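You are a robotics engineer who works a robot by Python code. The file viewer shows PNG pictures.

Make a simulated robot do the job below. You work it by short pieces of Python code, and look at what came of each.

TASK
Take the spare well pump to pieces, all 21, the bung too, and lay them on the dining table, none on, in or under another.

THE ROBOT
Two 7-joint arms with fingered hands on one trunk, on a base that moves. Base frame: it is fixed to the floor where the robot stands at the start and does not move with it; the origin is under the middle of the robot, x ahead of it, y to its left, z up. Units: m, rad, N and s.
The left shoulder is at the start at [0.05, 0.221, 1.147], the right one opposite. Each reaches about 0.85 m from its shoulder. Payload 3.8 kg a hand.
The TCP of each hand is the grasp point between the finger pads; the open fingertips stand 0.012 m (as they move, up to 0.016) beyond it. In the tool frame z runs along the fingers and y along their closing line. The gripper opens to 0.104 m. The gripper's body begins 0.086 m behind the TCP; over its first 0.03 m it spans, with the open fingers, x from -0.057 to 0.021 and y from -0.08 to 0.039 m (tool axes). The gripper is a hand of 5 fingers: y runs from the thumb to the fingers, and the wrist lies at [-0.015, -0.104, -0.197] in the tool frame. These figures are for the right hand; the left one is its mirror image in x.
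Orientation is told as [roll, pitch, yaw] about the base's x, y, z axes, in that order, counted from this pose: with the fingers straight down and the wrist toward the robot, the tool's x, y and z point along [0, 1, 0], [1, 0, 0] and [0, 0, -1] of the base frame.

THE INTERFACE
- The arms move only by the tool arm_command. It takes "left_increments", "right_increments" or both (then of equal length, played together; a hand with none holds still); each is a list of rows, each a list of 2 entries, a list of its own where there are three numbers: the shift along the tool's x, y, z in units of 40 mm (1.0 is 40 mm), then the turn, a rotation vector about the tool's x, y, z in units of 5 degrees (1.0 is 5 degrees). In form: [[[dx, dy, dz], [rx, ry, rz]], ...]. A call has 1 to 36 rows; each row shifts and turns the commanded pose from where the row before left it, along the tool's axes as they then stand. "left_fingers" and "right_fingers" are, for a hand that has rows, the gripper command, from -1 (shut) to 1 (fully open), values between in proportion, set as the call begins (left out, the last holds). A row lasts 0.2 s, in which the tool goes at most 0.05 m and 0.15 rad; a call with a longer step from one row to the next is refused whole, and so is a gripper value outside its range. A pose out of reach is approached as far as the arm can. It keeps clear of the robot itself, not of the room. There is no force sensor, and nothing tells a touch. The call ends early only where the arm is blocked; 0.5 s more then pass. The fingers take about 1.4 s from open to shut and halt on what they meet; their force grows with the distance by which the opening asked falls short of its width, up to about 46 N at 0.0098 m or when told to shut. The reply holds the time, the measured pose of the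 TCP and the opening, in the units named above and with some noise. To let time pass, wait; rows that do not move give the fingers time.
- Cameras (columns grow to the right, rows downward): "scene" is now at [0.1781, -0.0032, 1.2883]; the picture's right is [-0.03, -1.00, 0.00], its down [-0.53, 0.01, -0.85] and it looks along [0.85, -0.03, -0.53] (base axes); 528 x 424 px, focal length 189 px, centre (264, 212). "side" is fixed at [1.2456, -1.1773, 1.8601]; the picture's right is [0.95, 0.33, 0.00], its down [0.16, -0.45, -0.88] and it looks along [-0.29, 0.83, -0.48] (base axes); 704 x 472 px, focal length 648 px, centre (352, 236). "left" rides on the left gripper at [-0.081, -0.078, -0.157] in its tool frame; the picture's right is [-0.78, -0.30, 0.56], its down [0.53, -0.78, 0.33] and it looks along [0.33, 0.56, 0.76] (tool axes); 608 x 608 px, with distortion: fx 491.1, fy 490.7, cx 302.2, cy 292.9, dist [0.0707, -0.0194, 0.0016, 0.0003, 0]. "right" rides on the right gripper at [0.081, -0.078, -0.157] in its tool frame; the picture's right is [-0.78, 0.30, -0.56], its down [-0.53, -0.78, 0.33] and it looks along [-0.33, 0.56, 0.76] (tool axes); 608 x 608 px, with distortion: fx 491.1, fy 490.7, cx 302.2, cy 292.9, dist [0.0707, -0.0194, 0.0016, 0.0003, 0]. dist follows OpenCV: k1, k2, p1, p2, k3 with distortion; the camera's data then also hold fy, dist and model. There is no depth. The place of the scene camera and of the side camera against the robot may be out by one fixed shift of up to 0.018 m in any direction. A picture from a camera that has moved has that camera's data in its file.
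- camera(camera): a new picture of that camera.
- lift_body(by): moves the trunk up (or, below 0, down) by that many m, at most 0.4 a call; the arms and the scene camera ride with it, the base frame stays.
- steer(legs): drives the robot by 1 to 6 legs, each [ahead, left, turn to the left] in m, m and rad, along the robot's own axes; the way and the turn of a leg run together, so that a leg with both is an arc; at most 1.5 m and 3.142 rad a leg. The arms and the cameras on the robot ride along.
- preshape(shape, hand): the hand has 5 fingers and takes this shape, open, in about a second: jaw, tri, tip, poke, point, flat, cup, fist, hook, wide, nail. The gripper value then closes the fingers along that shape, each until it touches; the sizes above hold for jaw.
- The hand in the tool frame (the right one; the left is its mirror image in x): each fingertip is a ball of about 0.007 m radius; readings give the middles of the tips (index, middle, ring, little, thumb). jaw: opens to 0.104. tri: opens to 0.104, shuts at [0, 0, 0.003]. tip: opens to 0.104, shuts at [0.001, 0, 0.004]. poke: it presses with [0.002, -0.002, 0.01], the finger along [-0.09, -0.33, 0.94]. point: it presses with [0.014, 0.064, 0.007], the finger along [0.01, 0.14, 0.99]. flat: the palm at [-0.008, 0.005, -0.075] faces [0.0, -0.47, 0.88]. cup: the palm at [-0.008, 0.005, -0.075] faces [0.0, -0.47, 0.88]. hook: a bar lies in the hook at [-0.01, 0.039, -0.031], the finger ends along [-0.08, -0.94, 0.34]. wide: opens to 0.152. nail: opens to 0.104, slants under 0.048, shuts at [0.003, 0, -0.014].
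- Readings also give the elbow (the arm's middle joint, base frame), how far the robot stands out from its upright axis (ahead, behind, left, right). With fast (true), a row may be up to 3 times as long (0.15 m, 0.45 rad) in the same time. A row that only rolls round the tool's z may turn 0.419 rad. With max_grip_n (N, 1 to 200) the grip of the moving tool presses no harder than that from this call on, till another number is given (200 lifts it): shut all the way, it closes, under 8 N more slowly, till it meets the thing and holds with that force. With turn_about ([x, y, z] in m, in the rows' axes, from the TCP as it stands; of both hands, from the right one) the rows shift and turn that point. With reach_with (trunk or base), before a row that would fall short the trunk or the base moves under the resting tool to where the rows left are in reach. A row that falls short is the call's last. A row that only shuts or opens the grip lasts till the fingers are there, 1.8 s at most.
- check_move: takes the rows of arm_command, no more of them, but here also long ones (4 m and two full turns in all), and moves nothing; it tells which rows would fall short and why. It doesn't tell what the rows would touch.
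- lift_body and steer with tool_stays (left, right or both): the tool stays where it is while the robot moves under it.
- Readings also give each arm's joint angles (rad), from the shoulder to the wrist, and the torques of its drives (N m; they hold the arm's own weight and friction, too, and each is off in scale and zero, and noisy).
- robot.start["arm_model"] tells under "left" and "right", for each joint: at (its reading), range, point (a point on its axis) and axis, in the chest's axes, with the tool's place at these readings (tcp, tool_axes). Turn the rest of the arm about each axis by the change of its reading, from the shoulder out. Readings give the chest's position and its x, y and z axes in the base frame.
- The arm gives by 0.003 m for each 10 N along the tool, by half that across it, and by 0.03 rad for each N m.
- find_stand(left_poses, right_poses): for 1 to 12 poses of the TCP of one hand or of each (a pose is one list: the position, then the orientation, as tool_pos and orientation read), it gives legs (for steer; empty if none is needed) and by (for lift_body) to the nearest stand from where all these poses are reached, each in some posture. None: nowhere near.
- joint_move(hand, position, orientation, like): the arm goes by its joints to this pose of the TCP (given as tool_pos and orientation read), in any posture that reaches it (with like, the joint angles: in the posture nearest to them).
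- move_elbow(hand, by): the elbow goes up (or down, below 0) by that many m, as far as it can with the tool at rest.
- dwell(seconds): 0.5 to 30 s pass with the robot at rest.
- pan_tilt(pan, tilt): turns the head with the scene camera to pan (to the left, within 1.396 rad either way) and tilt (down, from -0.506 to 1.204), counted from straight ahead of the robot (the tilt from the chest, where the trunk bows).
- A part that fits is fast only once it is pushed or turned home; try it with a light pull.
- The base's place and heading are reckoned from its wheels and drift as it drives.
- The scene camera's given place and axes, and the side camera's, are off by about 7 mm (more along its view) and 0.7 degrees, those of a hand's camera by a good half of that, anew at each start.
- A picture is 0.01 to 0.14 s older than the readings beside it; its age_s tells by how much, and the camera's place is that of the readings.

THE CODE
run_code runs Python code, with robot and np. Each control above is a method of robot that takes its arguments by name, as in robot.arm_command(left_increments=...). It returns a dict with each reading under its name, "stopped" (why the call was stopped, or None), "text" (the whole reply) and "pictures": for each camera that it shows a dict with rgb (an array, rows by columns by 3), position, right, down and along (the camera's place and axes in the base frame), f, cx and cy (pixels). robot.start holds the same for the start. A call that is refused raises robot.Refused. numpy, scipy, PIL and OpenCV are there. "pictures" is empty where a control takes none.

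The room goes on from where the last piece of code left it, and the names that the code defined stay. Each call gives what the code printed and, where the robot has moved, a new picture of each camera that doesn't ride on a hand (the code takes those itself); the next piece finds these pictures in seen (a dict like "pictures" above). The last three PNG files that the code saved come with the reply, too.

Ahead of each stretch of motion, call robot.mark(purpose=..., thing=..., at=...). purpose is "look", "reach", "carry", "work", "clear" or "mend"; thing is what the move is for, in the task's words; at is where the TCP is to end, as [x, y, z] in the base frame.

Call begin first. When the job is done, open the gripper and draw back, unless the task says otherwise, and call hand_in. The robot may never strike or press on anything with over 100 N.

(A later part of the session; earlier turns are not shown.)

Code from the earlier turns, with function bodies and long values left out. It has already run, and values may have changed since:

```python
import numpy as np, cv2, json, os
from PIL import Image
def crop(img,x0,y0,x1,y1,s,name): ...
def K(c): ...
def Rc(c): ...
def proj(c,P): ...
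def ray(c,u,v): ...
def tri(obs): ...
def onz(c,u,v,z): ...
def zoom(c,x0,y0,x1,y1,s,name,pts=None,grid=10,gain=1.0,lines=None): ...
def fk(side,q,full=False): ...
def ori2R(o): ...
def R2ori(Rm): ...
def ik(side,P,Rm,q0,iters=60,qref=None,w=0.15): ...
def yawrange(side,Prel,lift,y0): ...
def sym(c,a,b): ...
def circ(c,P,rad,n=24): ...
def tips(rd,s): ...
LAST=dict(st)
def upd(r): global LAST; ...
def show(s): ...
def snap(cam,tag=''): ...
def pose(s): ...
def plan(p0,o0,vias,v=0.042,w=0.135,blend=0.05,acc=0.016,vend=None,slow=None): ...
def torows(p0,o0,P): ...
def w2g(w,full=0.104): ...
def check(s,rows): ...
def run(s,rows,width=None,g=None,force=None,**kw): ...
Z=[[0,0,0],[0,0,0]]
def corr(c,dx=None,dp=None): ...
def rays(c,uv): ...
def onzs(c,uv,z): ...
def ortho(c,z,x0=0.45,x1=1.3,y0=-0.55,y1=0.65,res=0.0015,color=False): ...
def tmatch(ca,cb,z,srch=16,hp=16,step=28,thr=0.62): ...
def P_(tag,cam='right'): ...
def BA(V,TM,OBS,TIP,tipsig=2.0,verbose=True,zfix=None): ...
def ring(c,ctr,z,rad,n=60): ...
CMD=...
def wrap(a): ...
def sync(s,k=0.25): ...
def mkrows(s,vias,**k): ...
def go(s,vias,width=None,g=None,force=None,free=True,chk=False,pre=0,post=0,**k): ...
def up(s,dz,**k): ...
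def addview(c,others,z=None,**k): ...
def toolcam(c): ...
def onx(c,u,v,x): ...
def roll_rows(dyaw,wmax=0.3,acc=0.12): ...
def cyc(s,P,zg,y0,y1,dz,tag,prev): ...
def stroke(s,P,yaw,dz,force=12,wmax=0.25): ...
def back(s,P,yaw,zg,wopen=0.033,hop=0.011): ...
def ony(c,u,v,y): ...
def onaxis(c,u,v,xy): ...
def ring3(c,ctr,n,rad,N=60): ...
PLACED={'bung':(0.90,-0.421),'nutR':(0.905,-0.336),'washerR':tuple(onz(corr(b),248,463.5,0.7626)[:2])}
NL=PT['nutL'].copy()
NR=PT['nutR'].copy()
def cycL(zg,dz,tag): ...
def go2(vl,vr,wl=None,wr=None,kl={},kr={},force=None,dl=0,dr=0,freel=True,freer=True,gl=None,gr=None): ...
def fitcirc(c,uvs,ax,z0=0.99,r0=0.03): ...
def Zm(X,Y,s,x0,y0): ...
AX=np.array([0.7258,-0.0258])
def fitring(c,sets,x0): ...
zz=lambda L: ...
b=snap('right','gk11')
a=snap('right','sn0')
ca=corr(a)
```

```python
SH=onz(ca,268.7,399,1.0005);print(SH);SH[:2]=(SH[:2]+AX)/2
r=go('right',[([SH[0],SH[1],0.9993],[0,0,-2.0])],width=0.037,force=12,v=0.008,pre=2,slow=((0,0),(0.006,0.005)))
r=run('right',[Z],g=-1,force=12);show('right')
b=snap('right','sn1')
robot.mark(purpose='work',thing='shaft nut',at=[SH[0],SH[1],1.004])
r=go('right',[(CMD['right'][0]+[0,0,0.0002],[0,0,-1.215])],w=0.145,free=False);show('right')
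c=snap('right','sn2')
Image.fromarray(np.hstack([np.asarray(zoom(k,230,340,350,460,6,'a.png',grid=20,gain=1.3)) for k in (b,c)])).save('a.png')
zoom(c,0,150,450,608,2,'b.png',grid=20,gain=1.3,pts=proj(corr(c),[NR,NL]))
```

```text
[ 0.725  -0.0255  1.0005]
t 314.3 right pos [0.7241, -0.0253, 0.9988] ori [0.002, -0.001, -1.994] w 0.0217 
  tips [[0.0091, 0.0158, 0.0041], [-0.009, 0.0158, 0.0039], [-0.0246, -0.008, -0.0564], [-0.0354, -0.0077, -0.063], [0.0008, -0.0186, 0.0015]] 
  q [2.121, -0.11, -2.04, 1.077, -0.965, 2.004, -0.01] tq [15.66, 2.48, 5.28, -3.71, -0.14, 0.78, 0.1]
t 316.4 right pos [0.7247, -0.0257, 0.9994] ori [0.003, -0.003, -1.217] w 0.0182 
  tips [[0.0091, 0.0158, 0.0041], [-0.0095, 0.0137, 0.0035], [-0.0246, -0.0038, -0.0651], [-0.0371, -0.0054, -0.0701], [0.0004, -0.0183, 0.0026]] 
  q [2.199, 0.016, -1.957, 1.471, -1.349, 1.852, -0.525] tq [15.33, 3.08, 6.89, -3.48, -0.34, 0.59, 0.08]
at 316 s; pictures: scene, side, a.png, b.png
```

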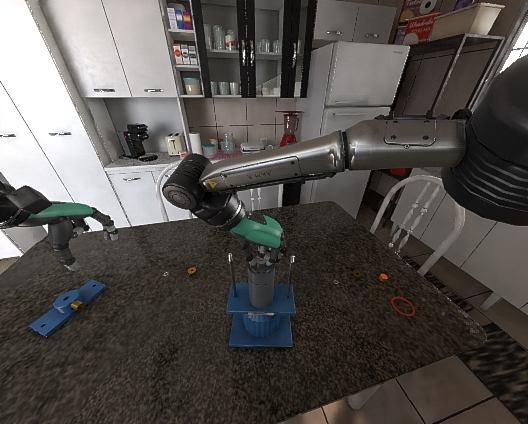

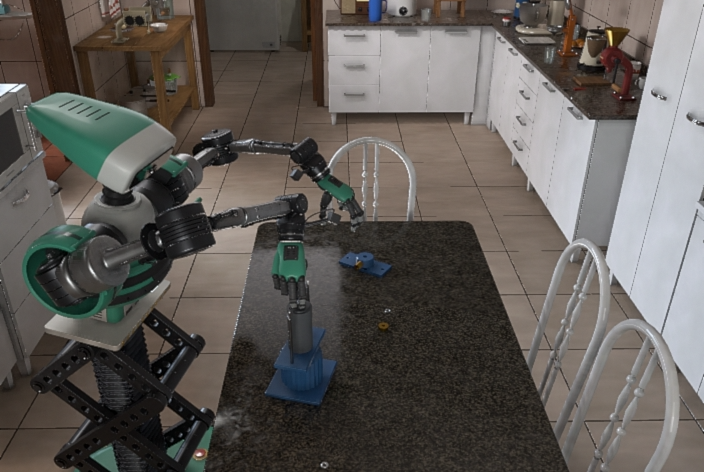

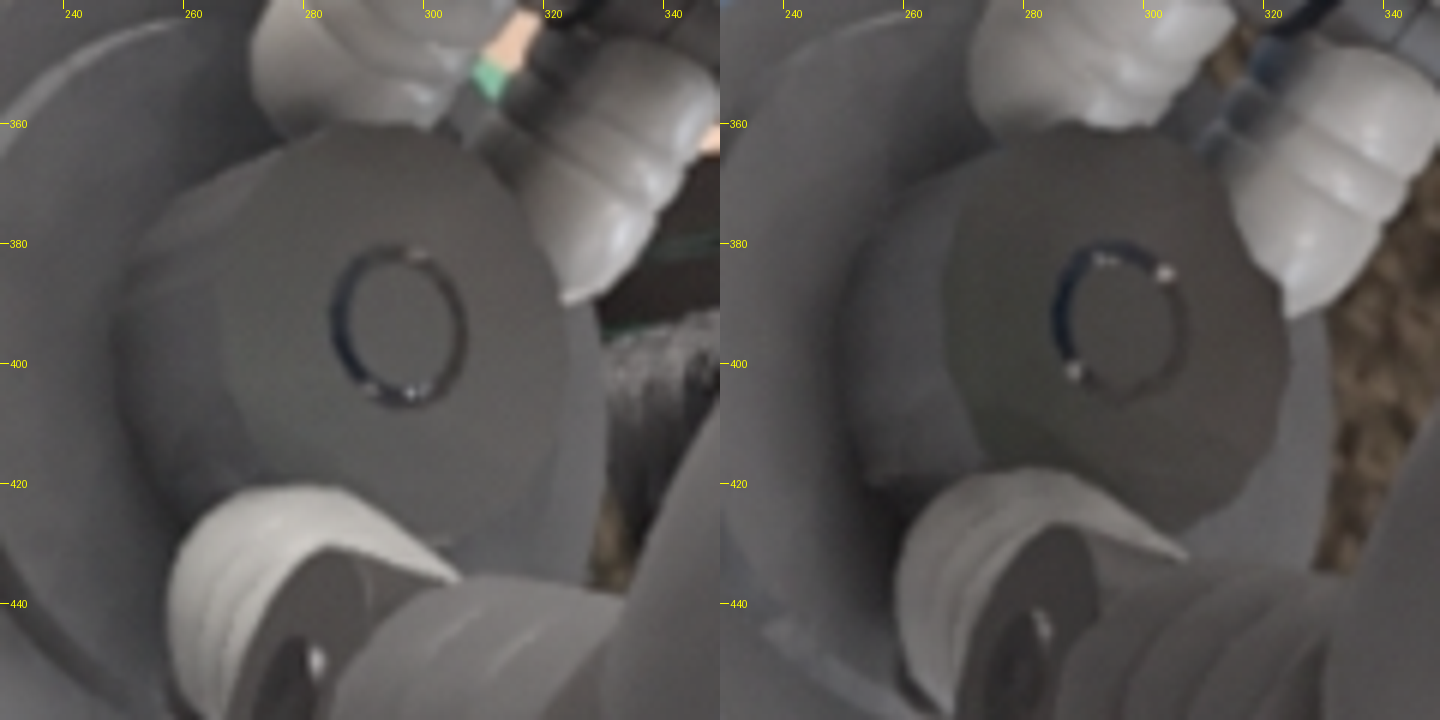

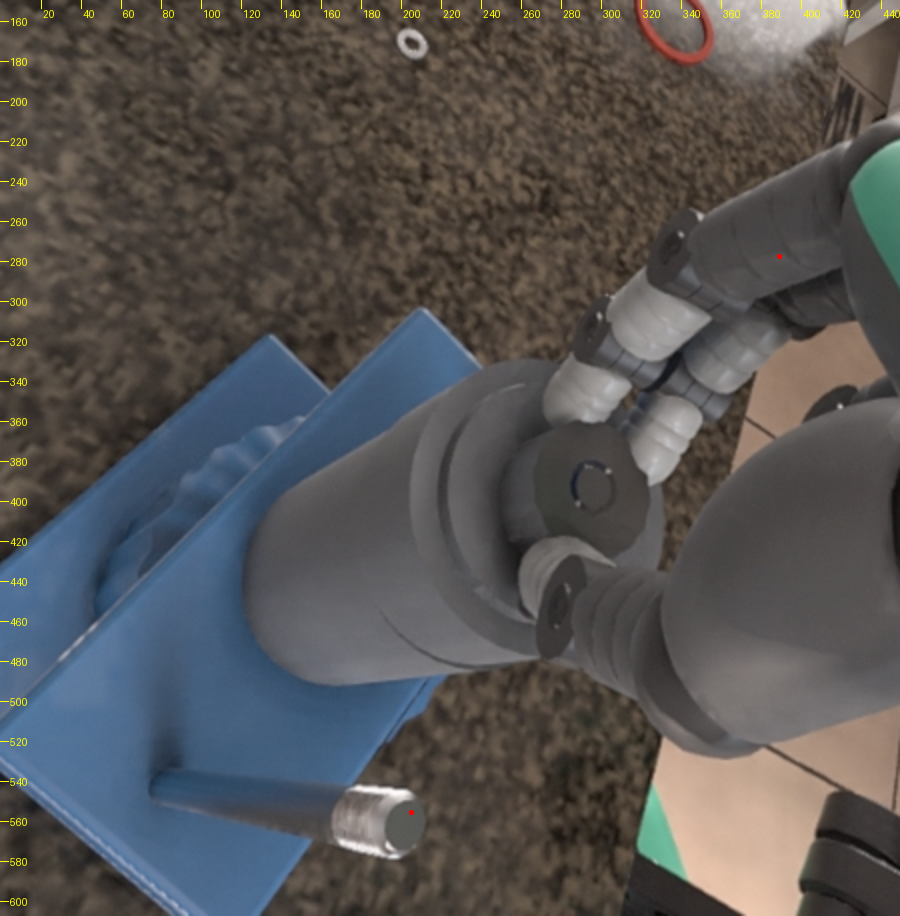

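```python
def stroke(s,P,yaw,dz,force=12,wmax=0.25,grip=True):
    if grip: run(s,[Z],g=-1,force=force)
    p0,o0=CMD[s];rr=roll_rows(yaw-o0[2],wmax,0.08);n=len(rr)
    d=ori2R(o0).T@(np.array([0,0,dz]))/0.04
    rows=[[[0,0,float(d[2]/n)],x[1]] for x in rr]
    r=run(s,rows)
    CMD[s]=[p0+[0,0,dz],np.array([o0[0],o0[1],yaw])]
    e=np.array(LAST[s+'_tool_pos'])-CMD[s][0];eo=wrap(np.array(LAST[s+'_orientation'])-CMD[s][1]);print('stroke err',e,eo)
    if r.get('stopped') or np.linalg.norm(e)>0.005 or abs(eo).max()>0.04: print(r['text']);sync(s,1);raise RuntimeError('off')
    return r
r=stroke('right',SH,0.9,0.0012,grip=False,wmax=0.22);show('right')
h=snap('right','sn3')
Image.fromarray(np.hstack([np.asarray(zoom(k,230,340,350,460,6,'a.png',grid=20,gain=1.3)) for k in (c,h)])).save('a.png')
```

```text
stroke err [ 0.0013  0.     -0.0022] [-0.007 -0.004  0.001]
t 319.4 right pos [0.7264, -0.0255, 0.9984] ori [-0.007, -0.004, 0.901] w 0.0193 
  tips [[0.0091, 0.0158, 0.0041], [-0.0085, 0.0142, 0.0038], [-0.0246, -0.0038, -0.0651], [-0.0371, -0.0054, -0.0701], [0.0002, -0.0189, 0.002]] 
  q [2.182, 0.665, -1.916, 2.004, -1.635, 0.824, -2.505] tq [13.65, 0.38, 8.94, -1.03, 0.14, -0.78, 0.15]
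at 319 s; pictures: scene, side, a.png
```

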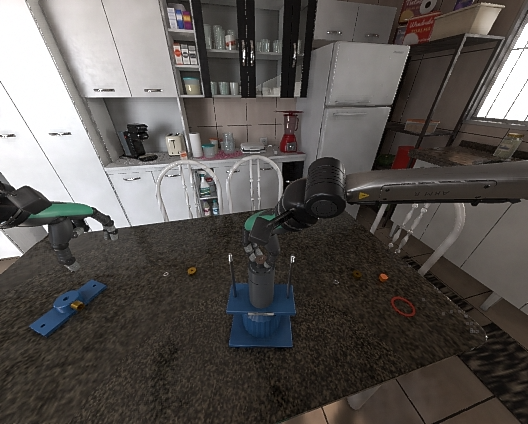

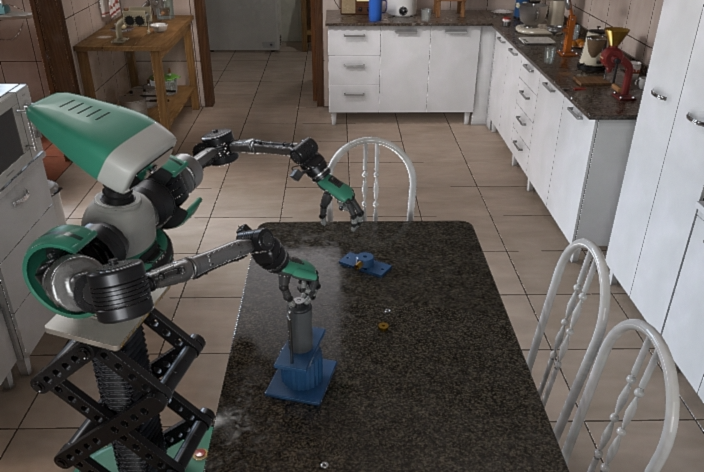

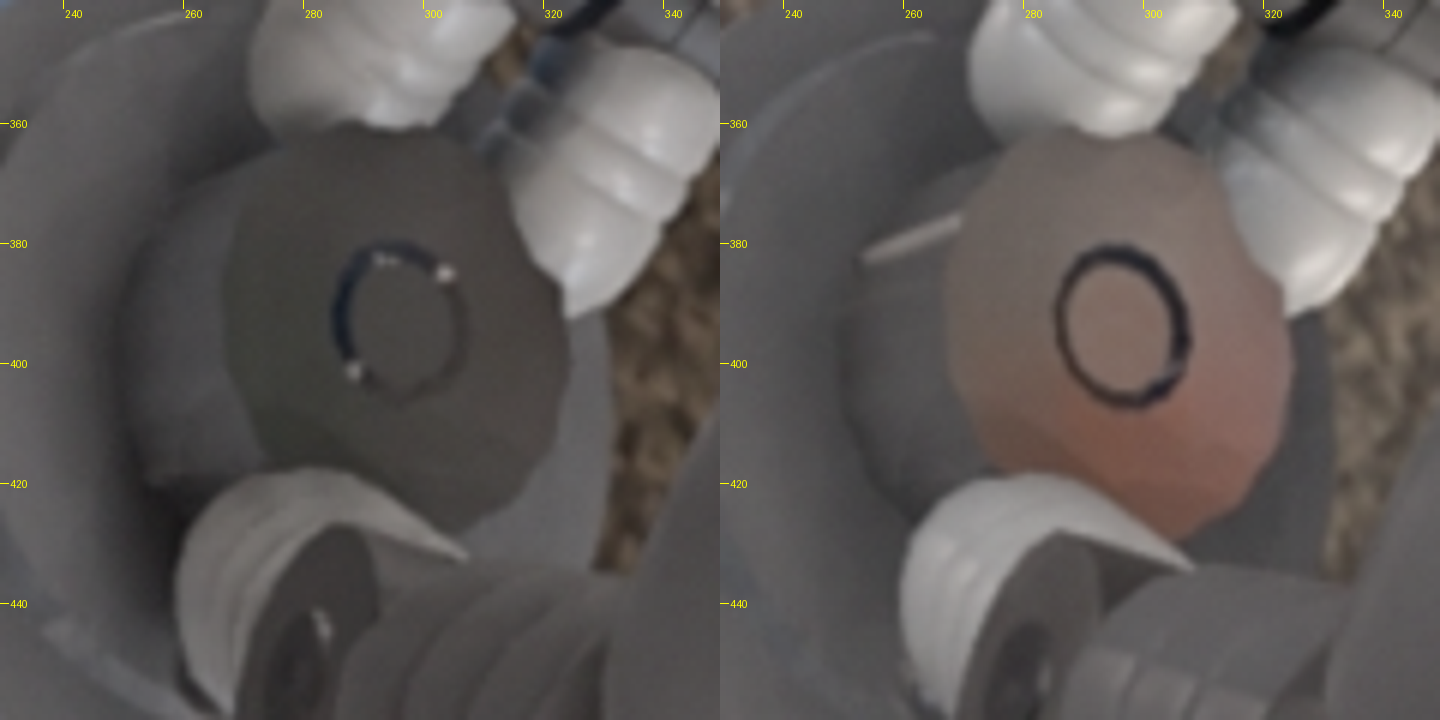

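```python
def cycS(zg,dz,tag,y0=-4.7,y1=0.9):
    back('right',SH,y0,zg,wopen=0.036,hop=0.002)
    print(LAST['right_joint angles'],LAST['chest position'])
    r=stroke('right',SH,y1,dz);show('right');return snap('right',tag)
h2=cycS(1.000,0.003,'sn4')
Image.fromarray(np.hstack([np.asarray(zoom(k,230,340,350,460,6,'a.png',grid=20,gain=1.3,pts=proj(corr(k),[SH]))) for k in (h,h2)])).save('a.png')
```

```text
back err [ 0.0003  0.     -0.0003] [ 0.001  -0.002  -0.0012]
[2.351, 0.527, -2.204, 1.758, -0.597, 0.709, 2.37] [0.2688, -0.0827, 1.1522]
stroke err [ 0.     -0.0005  0.0004] [ 0.003  0.    -0.002]
t 333.4 right pos [0.7254, -0.0261, 1.0034] ori [0.003, 0.0, 0.898] w 0.0154 
  tips [[0.0097, 0.0152, 0.0032], [-0.009, 0.0158, 0.0038], [-0.0263, -0.004, -0.0656], [-0.0369, -0.005, -0.0699], [-0.0011, -0.0175, 0.0033]] 
  q [2.121, 0.677, -1.861, 1.998, -1.651, 0.864, -2.512] tq [14.6, 0.63, 9.03, -2.17, -0.52, -1.01, 0.07]
at 333 s; pictures: scene, side, a.png
```

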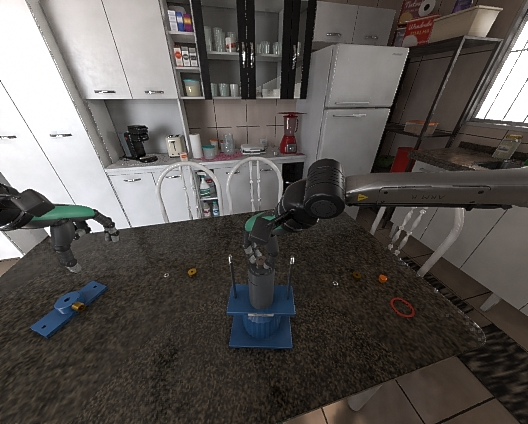

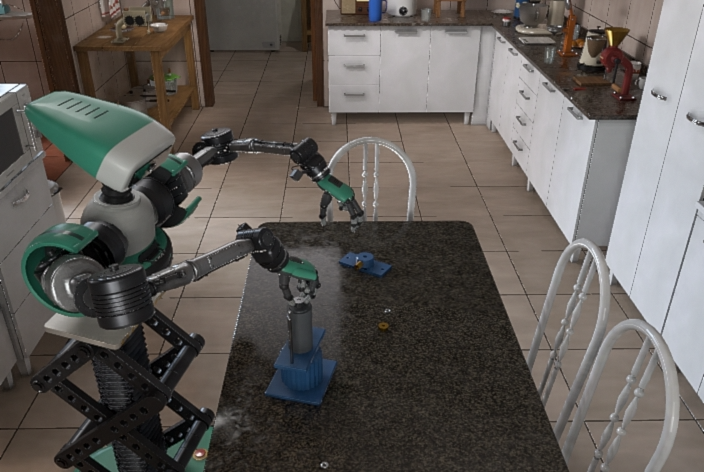

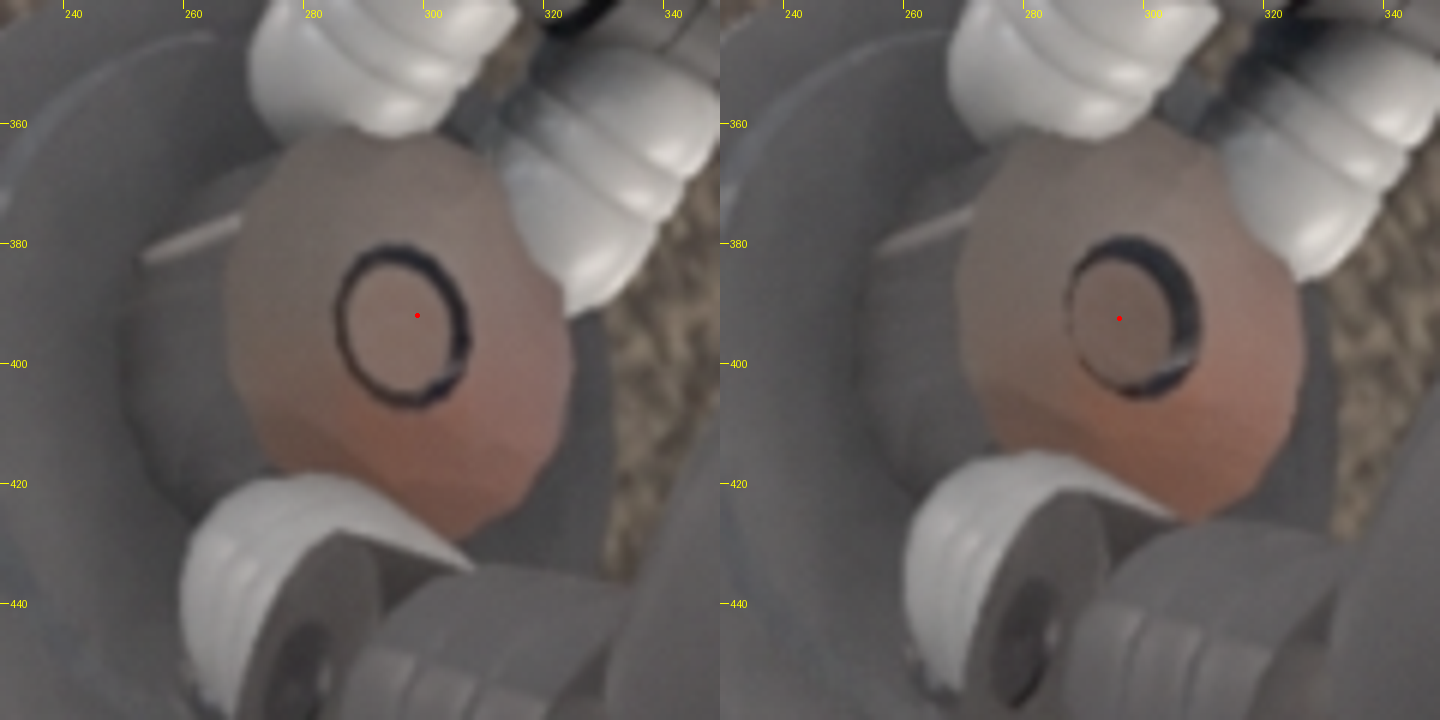

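```python
h3=cycS(1.0012,0.0035,'sn5')
Image.fromarray(np.hstack([np.asarray(zoom(k,230,340,350,460,6,'a.png',grid=20,gain=1.3,pts=proj(corr(k),[SH]))) for k in (h2,h3)])).save('a.png')
```

```text
back err [-0.0011 -0.0009 -0.0004] [ 0.     -0.003   0.0048]
[2.361, 0.517, -2.222, 1.752, -0.564, 0.703, 2.339] [0.2692, -0.0817, 1.1529]
stroke err [-0.0013  0.0014 -0.0014] [ 0.002 -0.001  0.004]
t 347.6 right pos [0.7241, -0.0242, 1.0033] ori [0.002, -0.001, 0.904] w 0.0156 
  tips [[0.0092, 0.014, 0.0035], [-0.01, 0.0158, 0.0038], [-0.0248, -0.0046, -0.0659], [-0.0371, -0.0047, -0.0697], [-0.0017, -0.0168, 0.0031]] 
  q [2.126, 0.677, -1.857, 2.0, -1.644, 0.866, -2.517] tq [14.88, 0.75, 8.54, -2.17, -0.56, -0.79, 0.07]
at 348 s; pictures: scene, side, a.png
```

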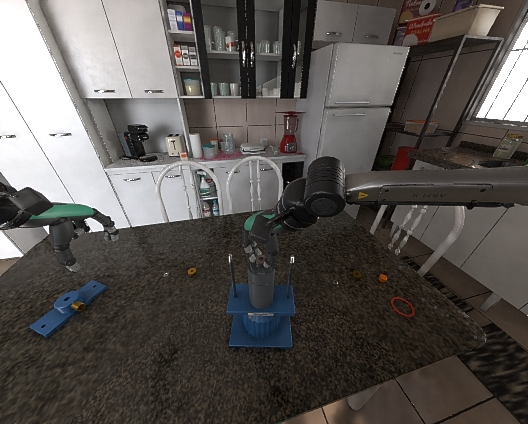

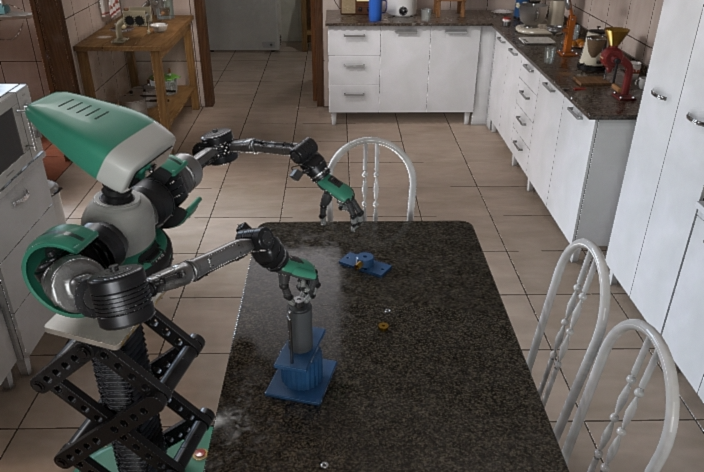

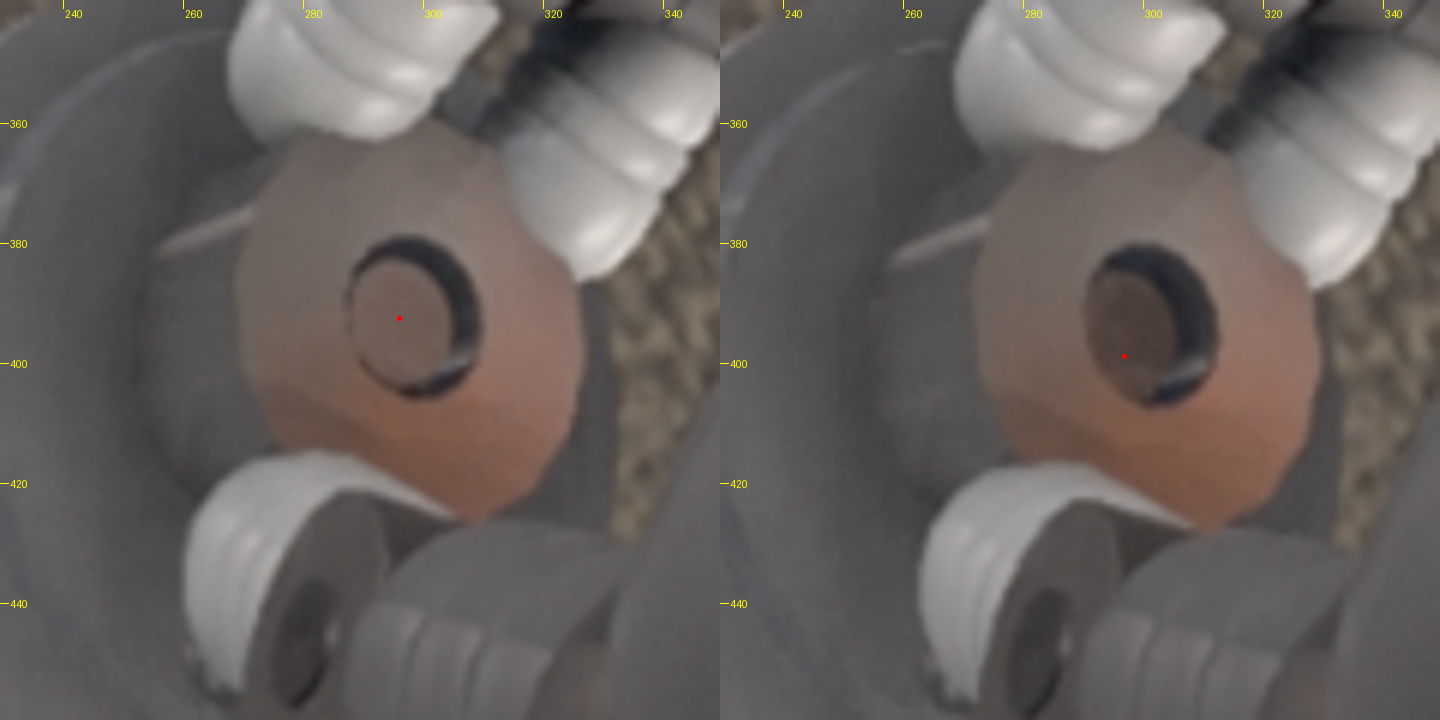

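```python
h4=cycS(1.0028,0.0045,'sn6')
Image.fromarray(np.hstack([np.asarray(zoom(k,230,340,350,460,6,'a.png',grid=20,gain=1.3,pts=proj(corr(k),[SH]))) for k in (h3,h4)])).save('a.png')
```

```text
back err [-0.0014 -0.0001 -0.0014] [ 0.003   0.004  -0.0002]
[2.342, 0.52, -2.206, 1.751, -0.6, 0.709, 2.37] [0.2681, -0.0822, 1.1574]
stroke err [-0.0005 -0.0003 -0.0023] [-0.003  0.004  0.005]
t 361.7 right pos [0.7249, -0.0259, 1.005] ori [-0.003, 0.004, 0.905] w 0.0183 
  tips [[0.0092, 0.0171, 0.0039], [-0.0094, 0.016, 0.0036], [-0.0247, -0.0039, -0.0649], [-0.0371, -0.0041, -0.0706], [-0.0008, -0.0183, 0.0036]] 
  q [2.155, 0.672, -1.866, 2.0, -1.628, 0.869, -2.52] tq [15.84, 1.11, 10.74, -2.93, -0.8, -1.28, 0.14]
at 362 s; pictures: scene, side, a.png
```

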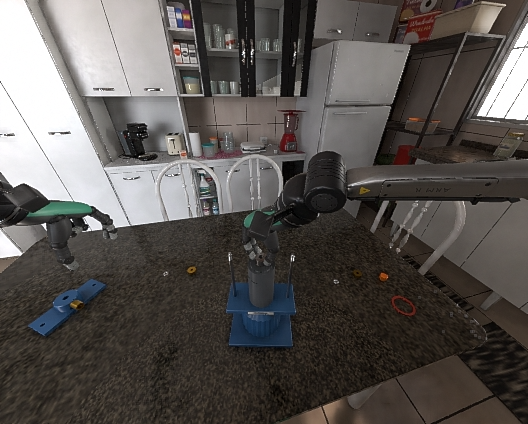

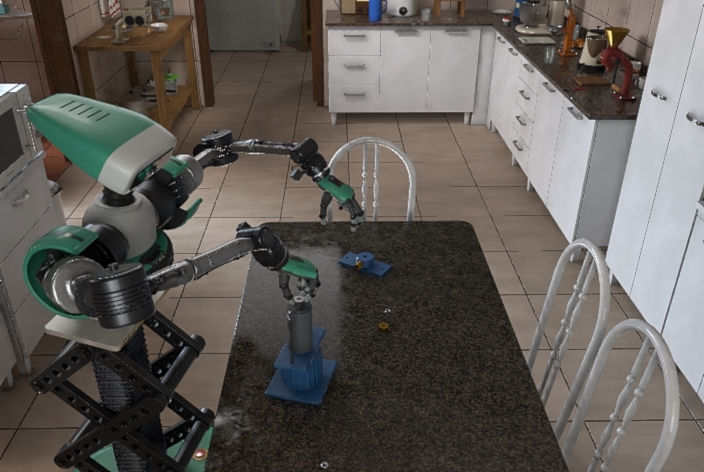

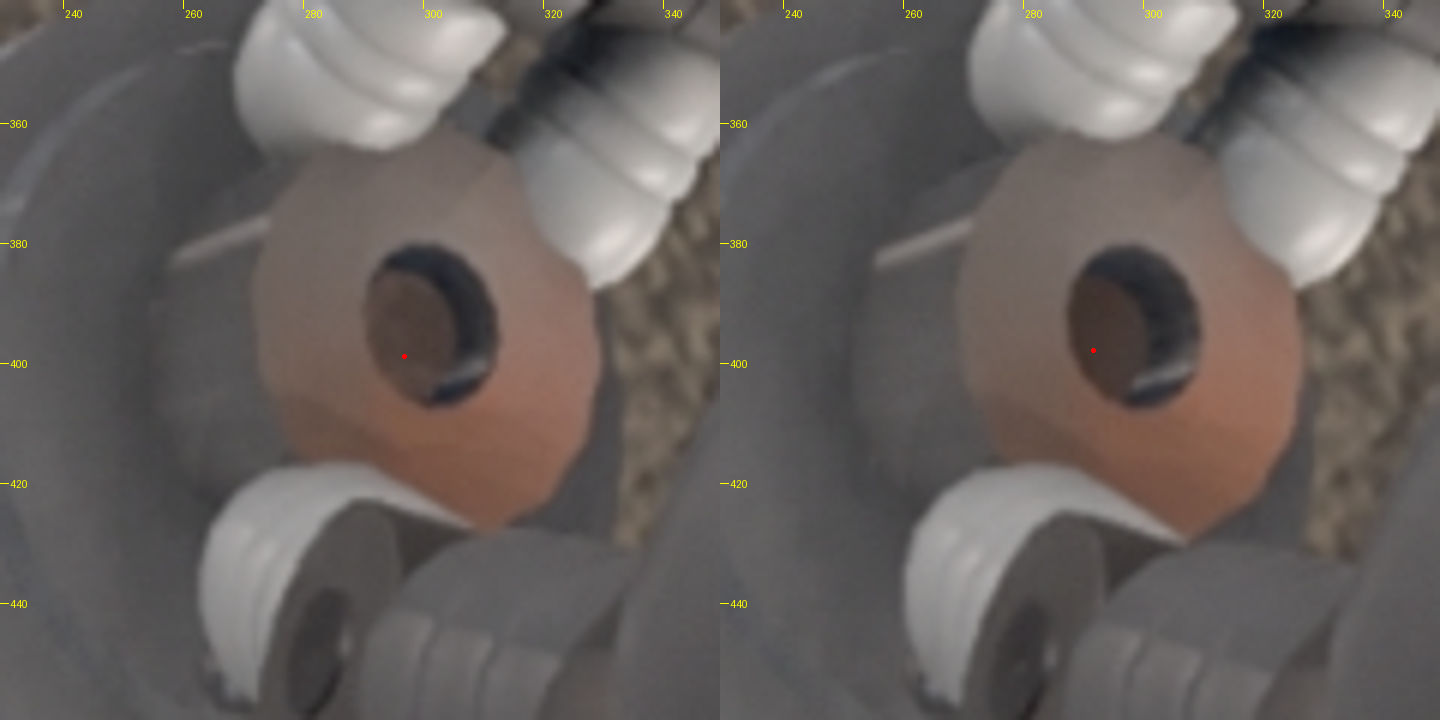

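```python
h5=cycS(1.0045,0.0045,'sn7',y0=-4.8,y1=0.95)
Image.fromarray(np.hstack([np.asarray(zoom(k,230,340,350,460,6,'a.png',grid=20,gain=1.3,pts=proj(corr(k),[SH]))) for k in (h4,h5)])).save('a.png')
```

```text
back err [0.0002 0.0001 0.0003] [-0.002  -0.003   0.0008]
[2.423, 0.501, -2.281, 1.796, -0.569, 0.623, 2.449] [0.2698, -0.0818, 1.1549]
stroke err [ 0.002   0.0001 -0.0019] [-0.001  0.002  0.   ]
t 376.1 right pos [0.7274, -0.0255, 1.0071] ori [-0.001, 0.002, 0.95] w 0.0166 
  tips [[0.0083, 0.0156, 0.0042], [-0.0092, 0.0151, 0.0038], [-0.0254, -0.0043, -0.0657], [-0.0364, -0.0043, -0.0704], [0.0001, -0.018, 0.0027]] 
  q [2.126, 0.682, -1.854, 1.983, -1.6, 0.857, -2.601] tq [15.17, -0.12, 10.65, -1.93, -0.08, -1.17, 0.08]
at 376 s; pictures: scene, side, a.png
```

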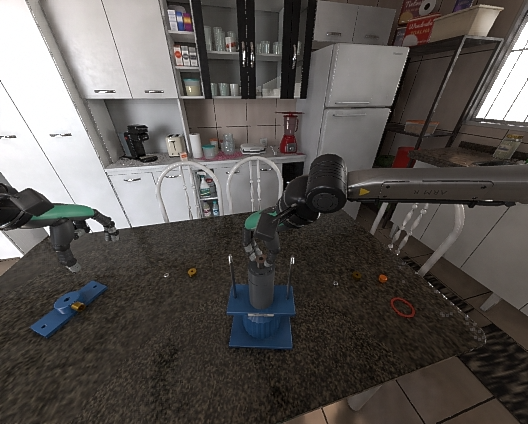

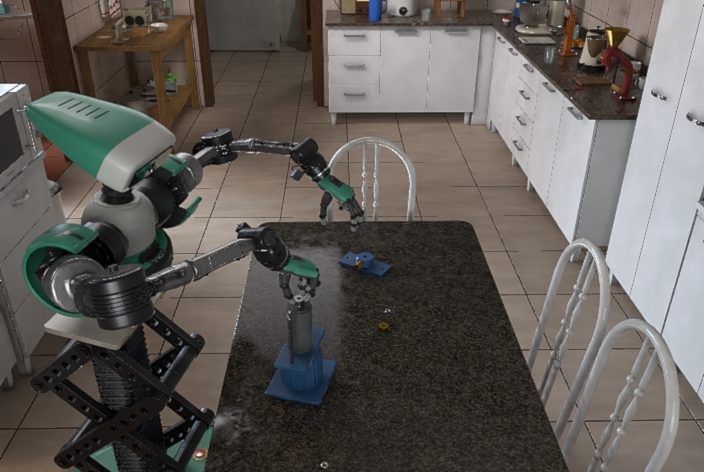

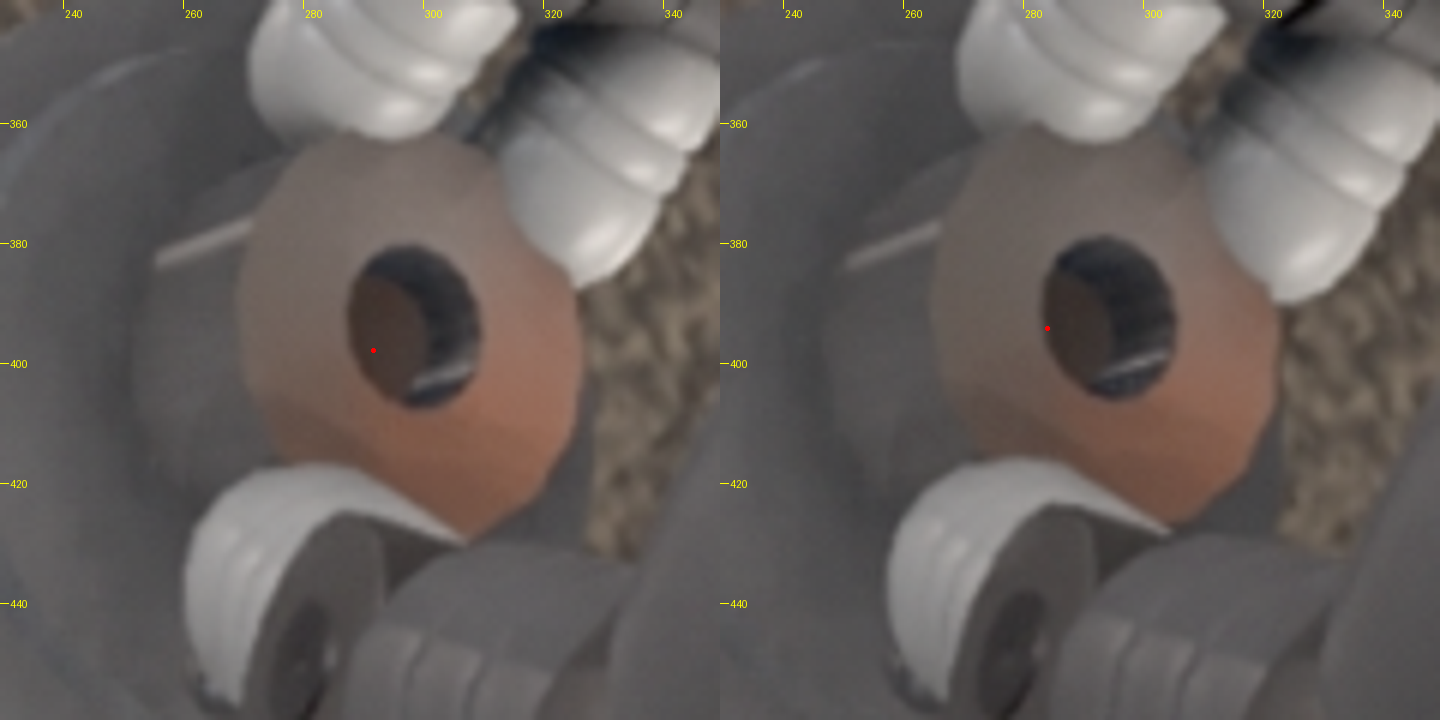

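```python
h6=cycS(1.006,0.0045,'sn8',y0=-4.2,y1=0.8)
Image.fromarray(np.hstack([np.asarray(zoom(k,230,340,350,460,6,'a.png',grid=20,gain=1.3,pts=proj(corr(k),[SH]))) for k in (h5,h6)])).save('a.png')
```

```text
back err [-0.0003 -0.0005  0.0006] [0.     0.002  0.0038]
[2.213, 0.429, -2.1, 1.496, -0.44, 1.094, 1.82] [0.2694, -0.0826, 1.1545]
stroke err [-0.001   0.0013  0.0008] [ 0.003 -0.003  0.005]
t 389.4 right pos [0.7244, -0.0243, 1.0113] ori [0.003, -0.003, 0.805] w 0.0183 
  tips [[0.0099, 0.0141, 0.0036], [-0.0093, 0.016, 0.0026], [-0.0245, -0.0039, -0.0656], [-0.0365, -0.0054, -0.0712], [-0.0002, -0.0175, 0.0026]] 
  q [2.171, 0.661, -1.864, 2.012, -1.682, 0.904, -2.374] tq [13.23, -0.34, 8.55, -1.68, -0.38, -0.42, 0.0]
at 389 s; pictures: scene, side, a.png
```

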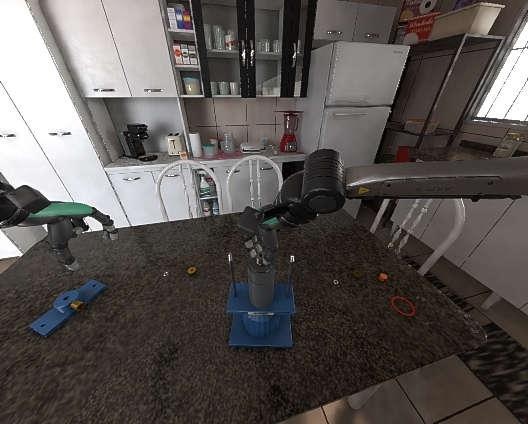

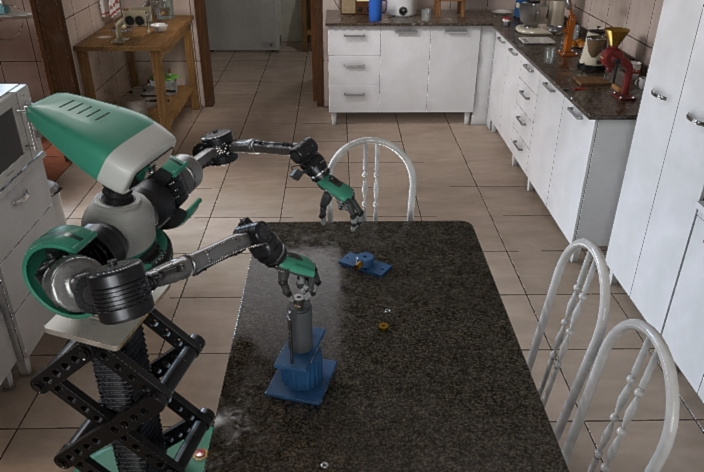

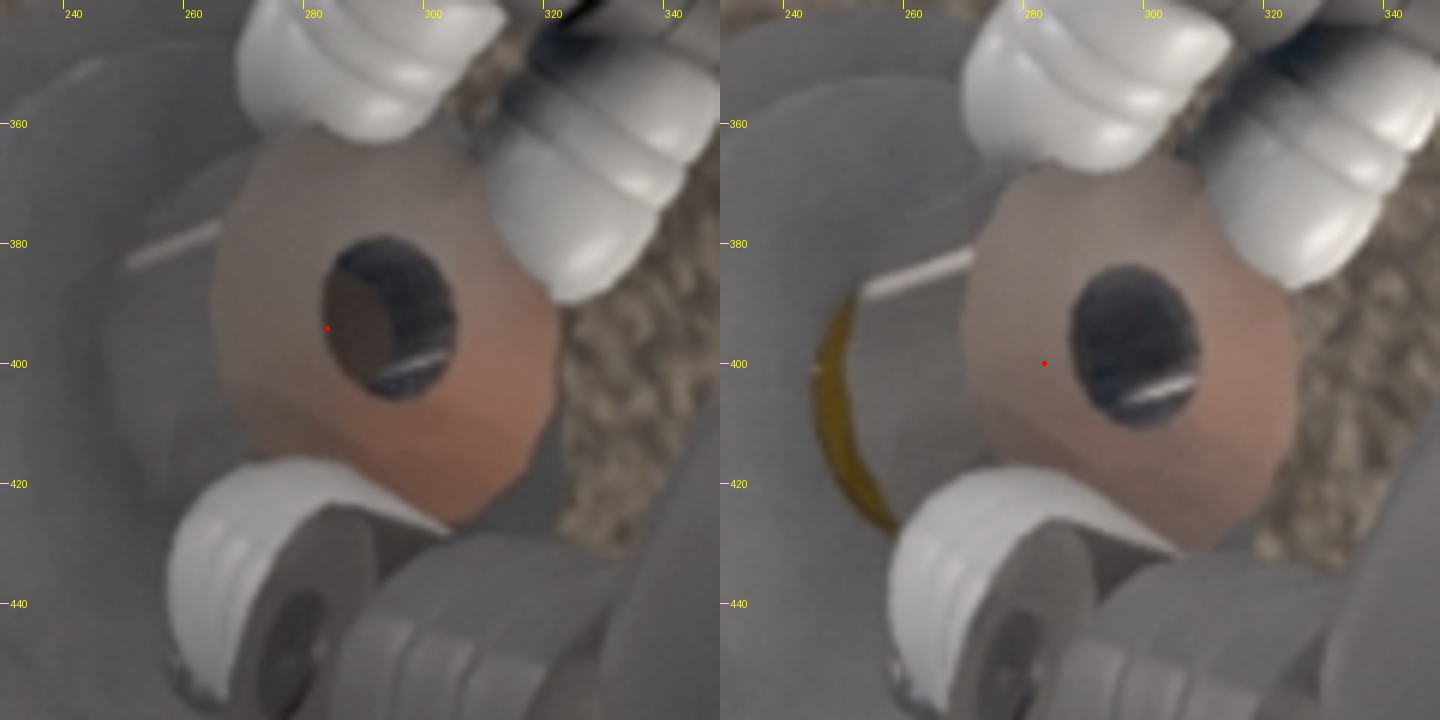

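```python
robot.mark(purpose='carry',thing='shaft nut',at=[0.885,-0.50,0.773])
sync('right',0.5)
r=go('right',[([SH[0],SH[1],1.045],None),([0.727,-0.045,1.06],[0,0,0.65])],g=-1,force=8,blend=0.012,slow=((0.008,0.005),(0,0)))
a=snap('right','top0')
r=go('right',[([0.79,-0.25,1.06],[0,0,0.2]),([0.885,-0.50,0.88],[0,0,-0.3]),([0.885,-0.50,0.7733],None)],chk=True,blend=0.08,slow=((0,0),(0.008,0.005)),free=False);show('right')
b=snap('right','sn9')
robot.mark(purpose='clear',thing='shaft nut',at=[0.86,-0.46,0.87])
r=run('right',[Z],width=0.044);sync('right',0.3)
r=go('right',[([0.885,-0.50,0.82],None),([0.865,-0.47,0.875],None)]);PLACED['shaftnut']=(0.885,-0.50)
c=snap('right','sn10')
zoom(a,60,280,340,540,4.5,'a.png',grid=20,gain=1.3)
Image.fromarray(np.hstack([np.asarray(zoom(k,0,100,450,550,1.5,'b.png',grid=40,gain=1.3)) for k in (b,c)])).save('b.png')
```

```text
t 395.2 right pos [0.8863, -0.5004, 0.7751] ori [0.0, -0.004, -0.296] w 0.0203 
  tips [[0.0086, 0.0137, 0.0045], [-0.0083, 0.0158, 0.0037], [-0.0245, -0.0039, -0.0656], [-0.0365, -0.0054, -0.0712], [-0.0003, -0.0184, 0.003]] 
  q [1.71, 1.171, -2.107, 1.381, -2.114, 0.585, -2.08] tq [12.13, 0.22, 6.58, 0.41, -0.27, -0.11, 0.07]
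at 398 s; pictures: scene, side, a.png, b.png
```

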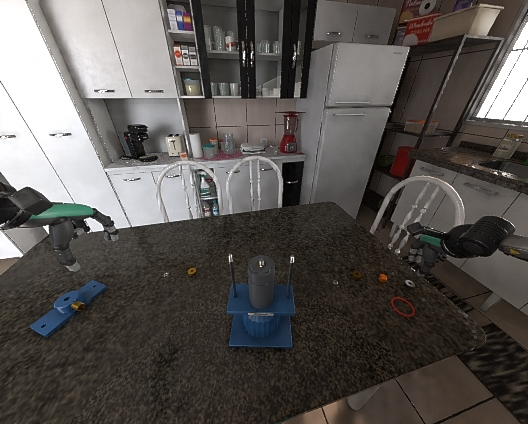

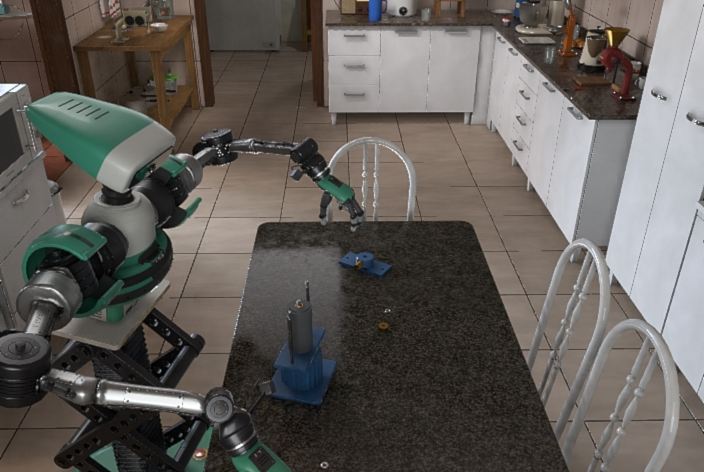

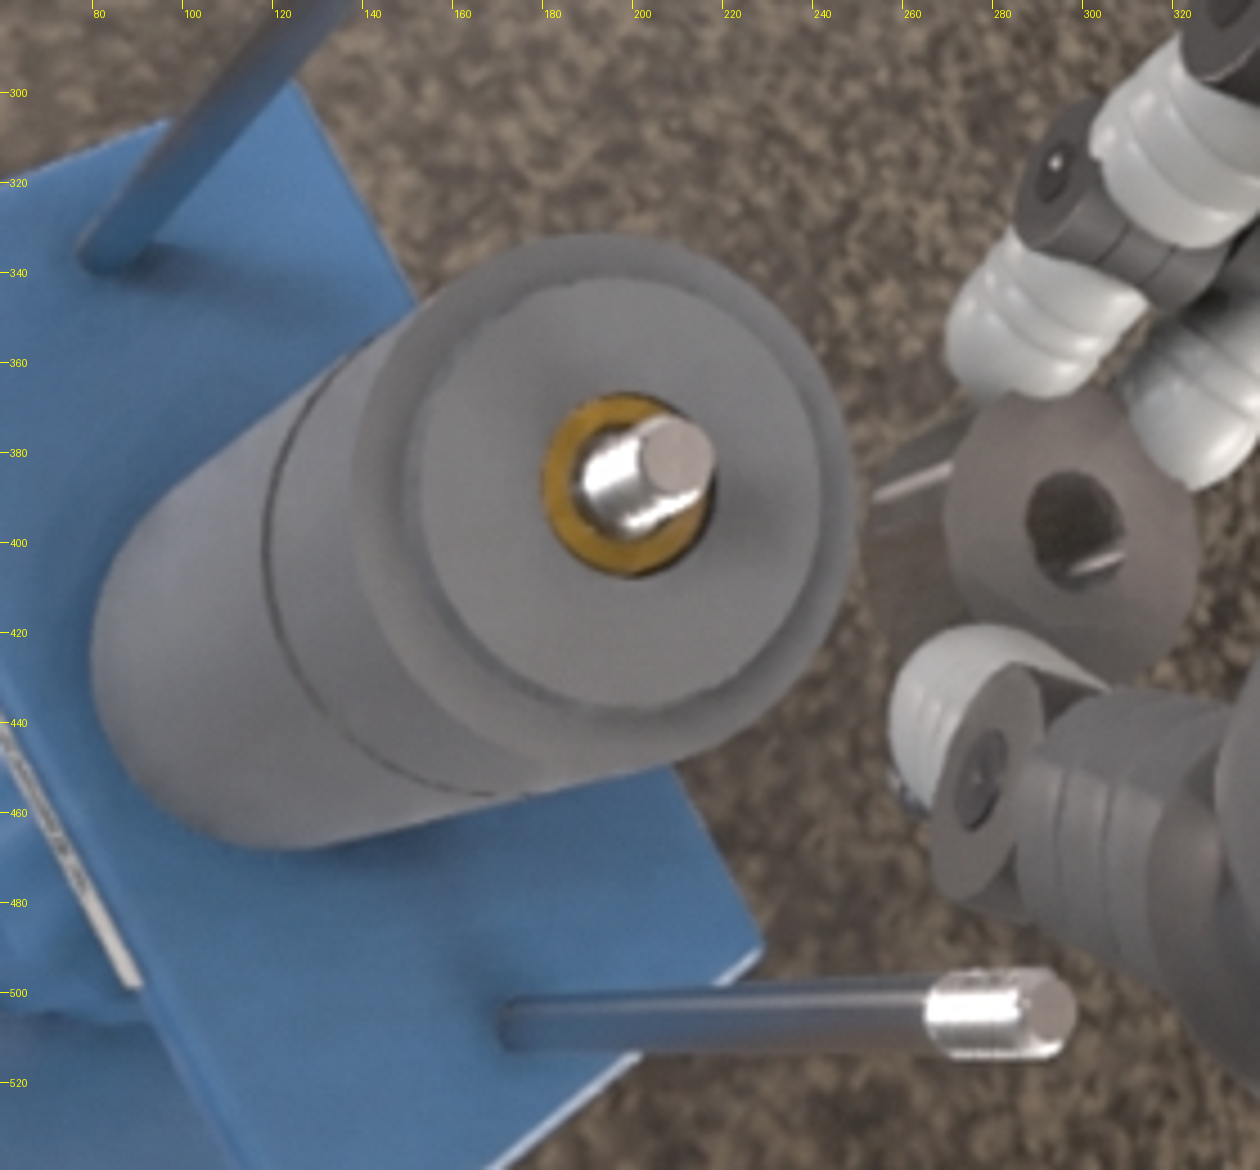

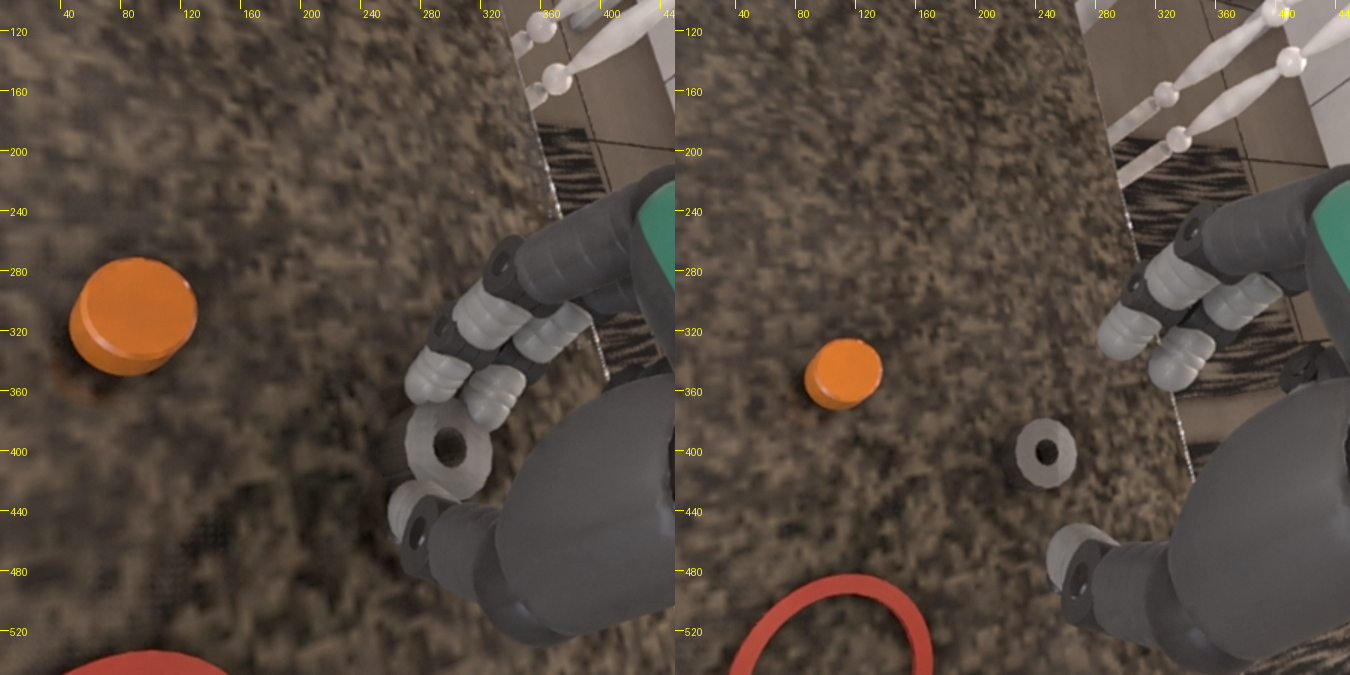

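```python
ca=corr(a);zz=lambda L:[Zm(X,Y,4.5,60,280) for X,Y in L]
ax=onz(ca,*Zm(676,454,4.5,60,280),1.0005);print('shaft',ax,'rodR',onz(ca,*Zm(1048,1012,4.5,60,280),NR[2]))
print('seam',fitcirc(ca,zz([(265,550),(290,430),(345,360),(290,660),(360,745),(490,795)]),ax,0.955))
print('shoulder',fitcirc(ca,zz([(600,234),(858,500),(352,490),(430,690),(760,715),(780,310)]),ax,0.984))
print('boss',fitcirc(ca,zz([(610,278),(822,490),(630,706),(420,490)]),ax,0.987))
print('brass',fitcirc(ca,zz([(625,393),(542,485),(630,575),(712,520)]),ax,0.987))
print('foot',fitcirc(ca,zz([(92,660),(130,775),(280,850),(125,545)]),ax,0.87))
AX=np.array([0.7254,-0.0256])
robot.mark(purpose='reach',thing='top stage bowl',at=[AX[0],AX[1],0.976])
sync('left',1.0)
r=go('left',[([0.72,0.14,1.07],[0,0,0.03]),([AX[0],AX[1],1.07],[0,0,0.05]),([AX[0],AX[1],0.976],None)],width=0.078,blend=[0.06,0.04],chk=True,slow=((0,0),(0.015,0.008)));show('left')
a=snap('left','b4 pre')
zoom(a,150,200,550,608,2.5,'a.png',grid=20,gain=1.4,pts=proj(corr(a),[NL,NR,[AX[0],AX[1],1.0005]]))
```

```text
shaft [ 0.726  -0.0251  1.0005] rodR [ 0.7311 -0.0919  1.0138]
seam (array([0.9538, 0.03  ]), np.float64(0.0005573905465639795))
shoulder (array([0.9852, 0.0297]), np.float64(0.0009573134369874198))
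boss (array([0.9879, 0.0236]), np.float64(0.0008282364908893981))
brass (array([0.9881, 0.0103]), np.float64(0.0008877349151914359))
foot (array([0.8678, 0.0304]), np.float64(0.0004754681958741534))
t 401.8 left pos [0.7275, -0.0263, 0.9773] ori [-0.001, 0.0, 0.053] w 0.0799 
  tips [[-0.009, 0.046, 0.0038], [0.0095, 0.0452, 0.0044], [0.0248, -0.0072, -0.055], [0.0352, -0.0073, -0.0624], [-0.0001, -0.0459, 0.0025]] 
  q [1.948, 0.543, -1.714, 2.047, 1.093, -1.389, 1.513] tq [13.41, 0.22, 7.65, -1.21, -0.77, 0.14, 0.02]
at 402 s; pictures: scene, side, a.png
```

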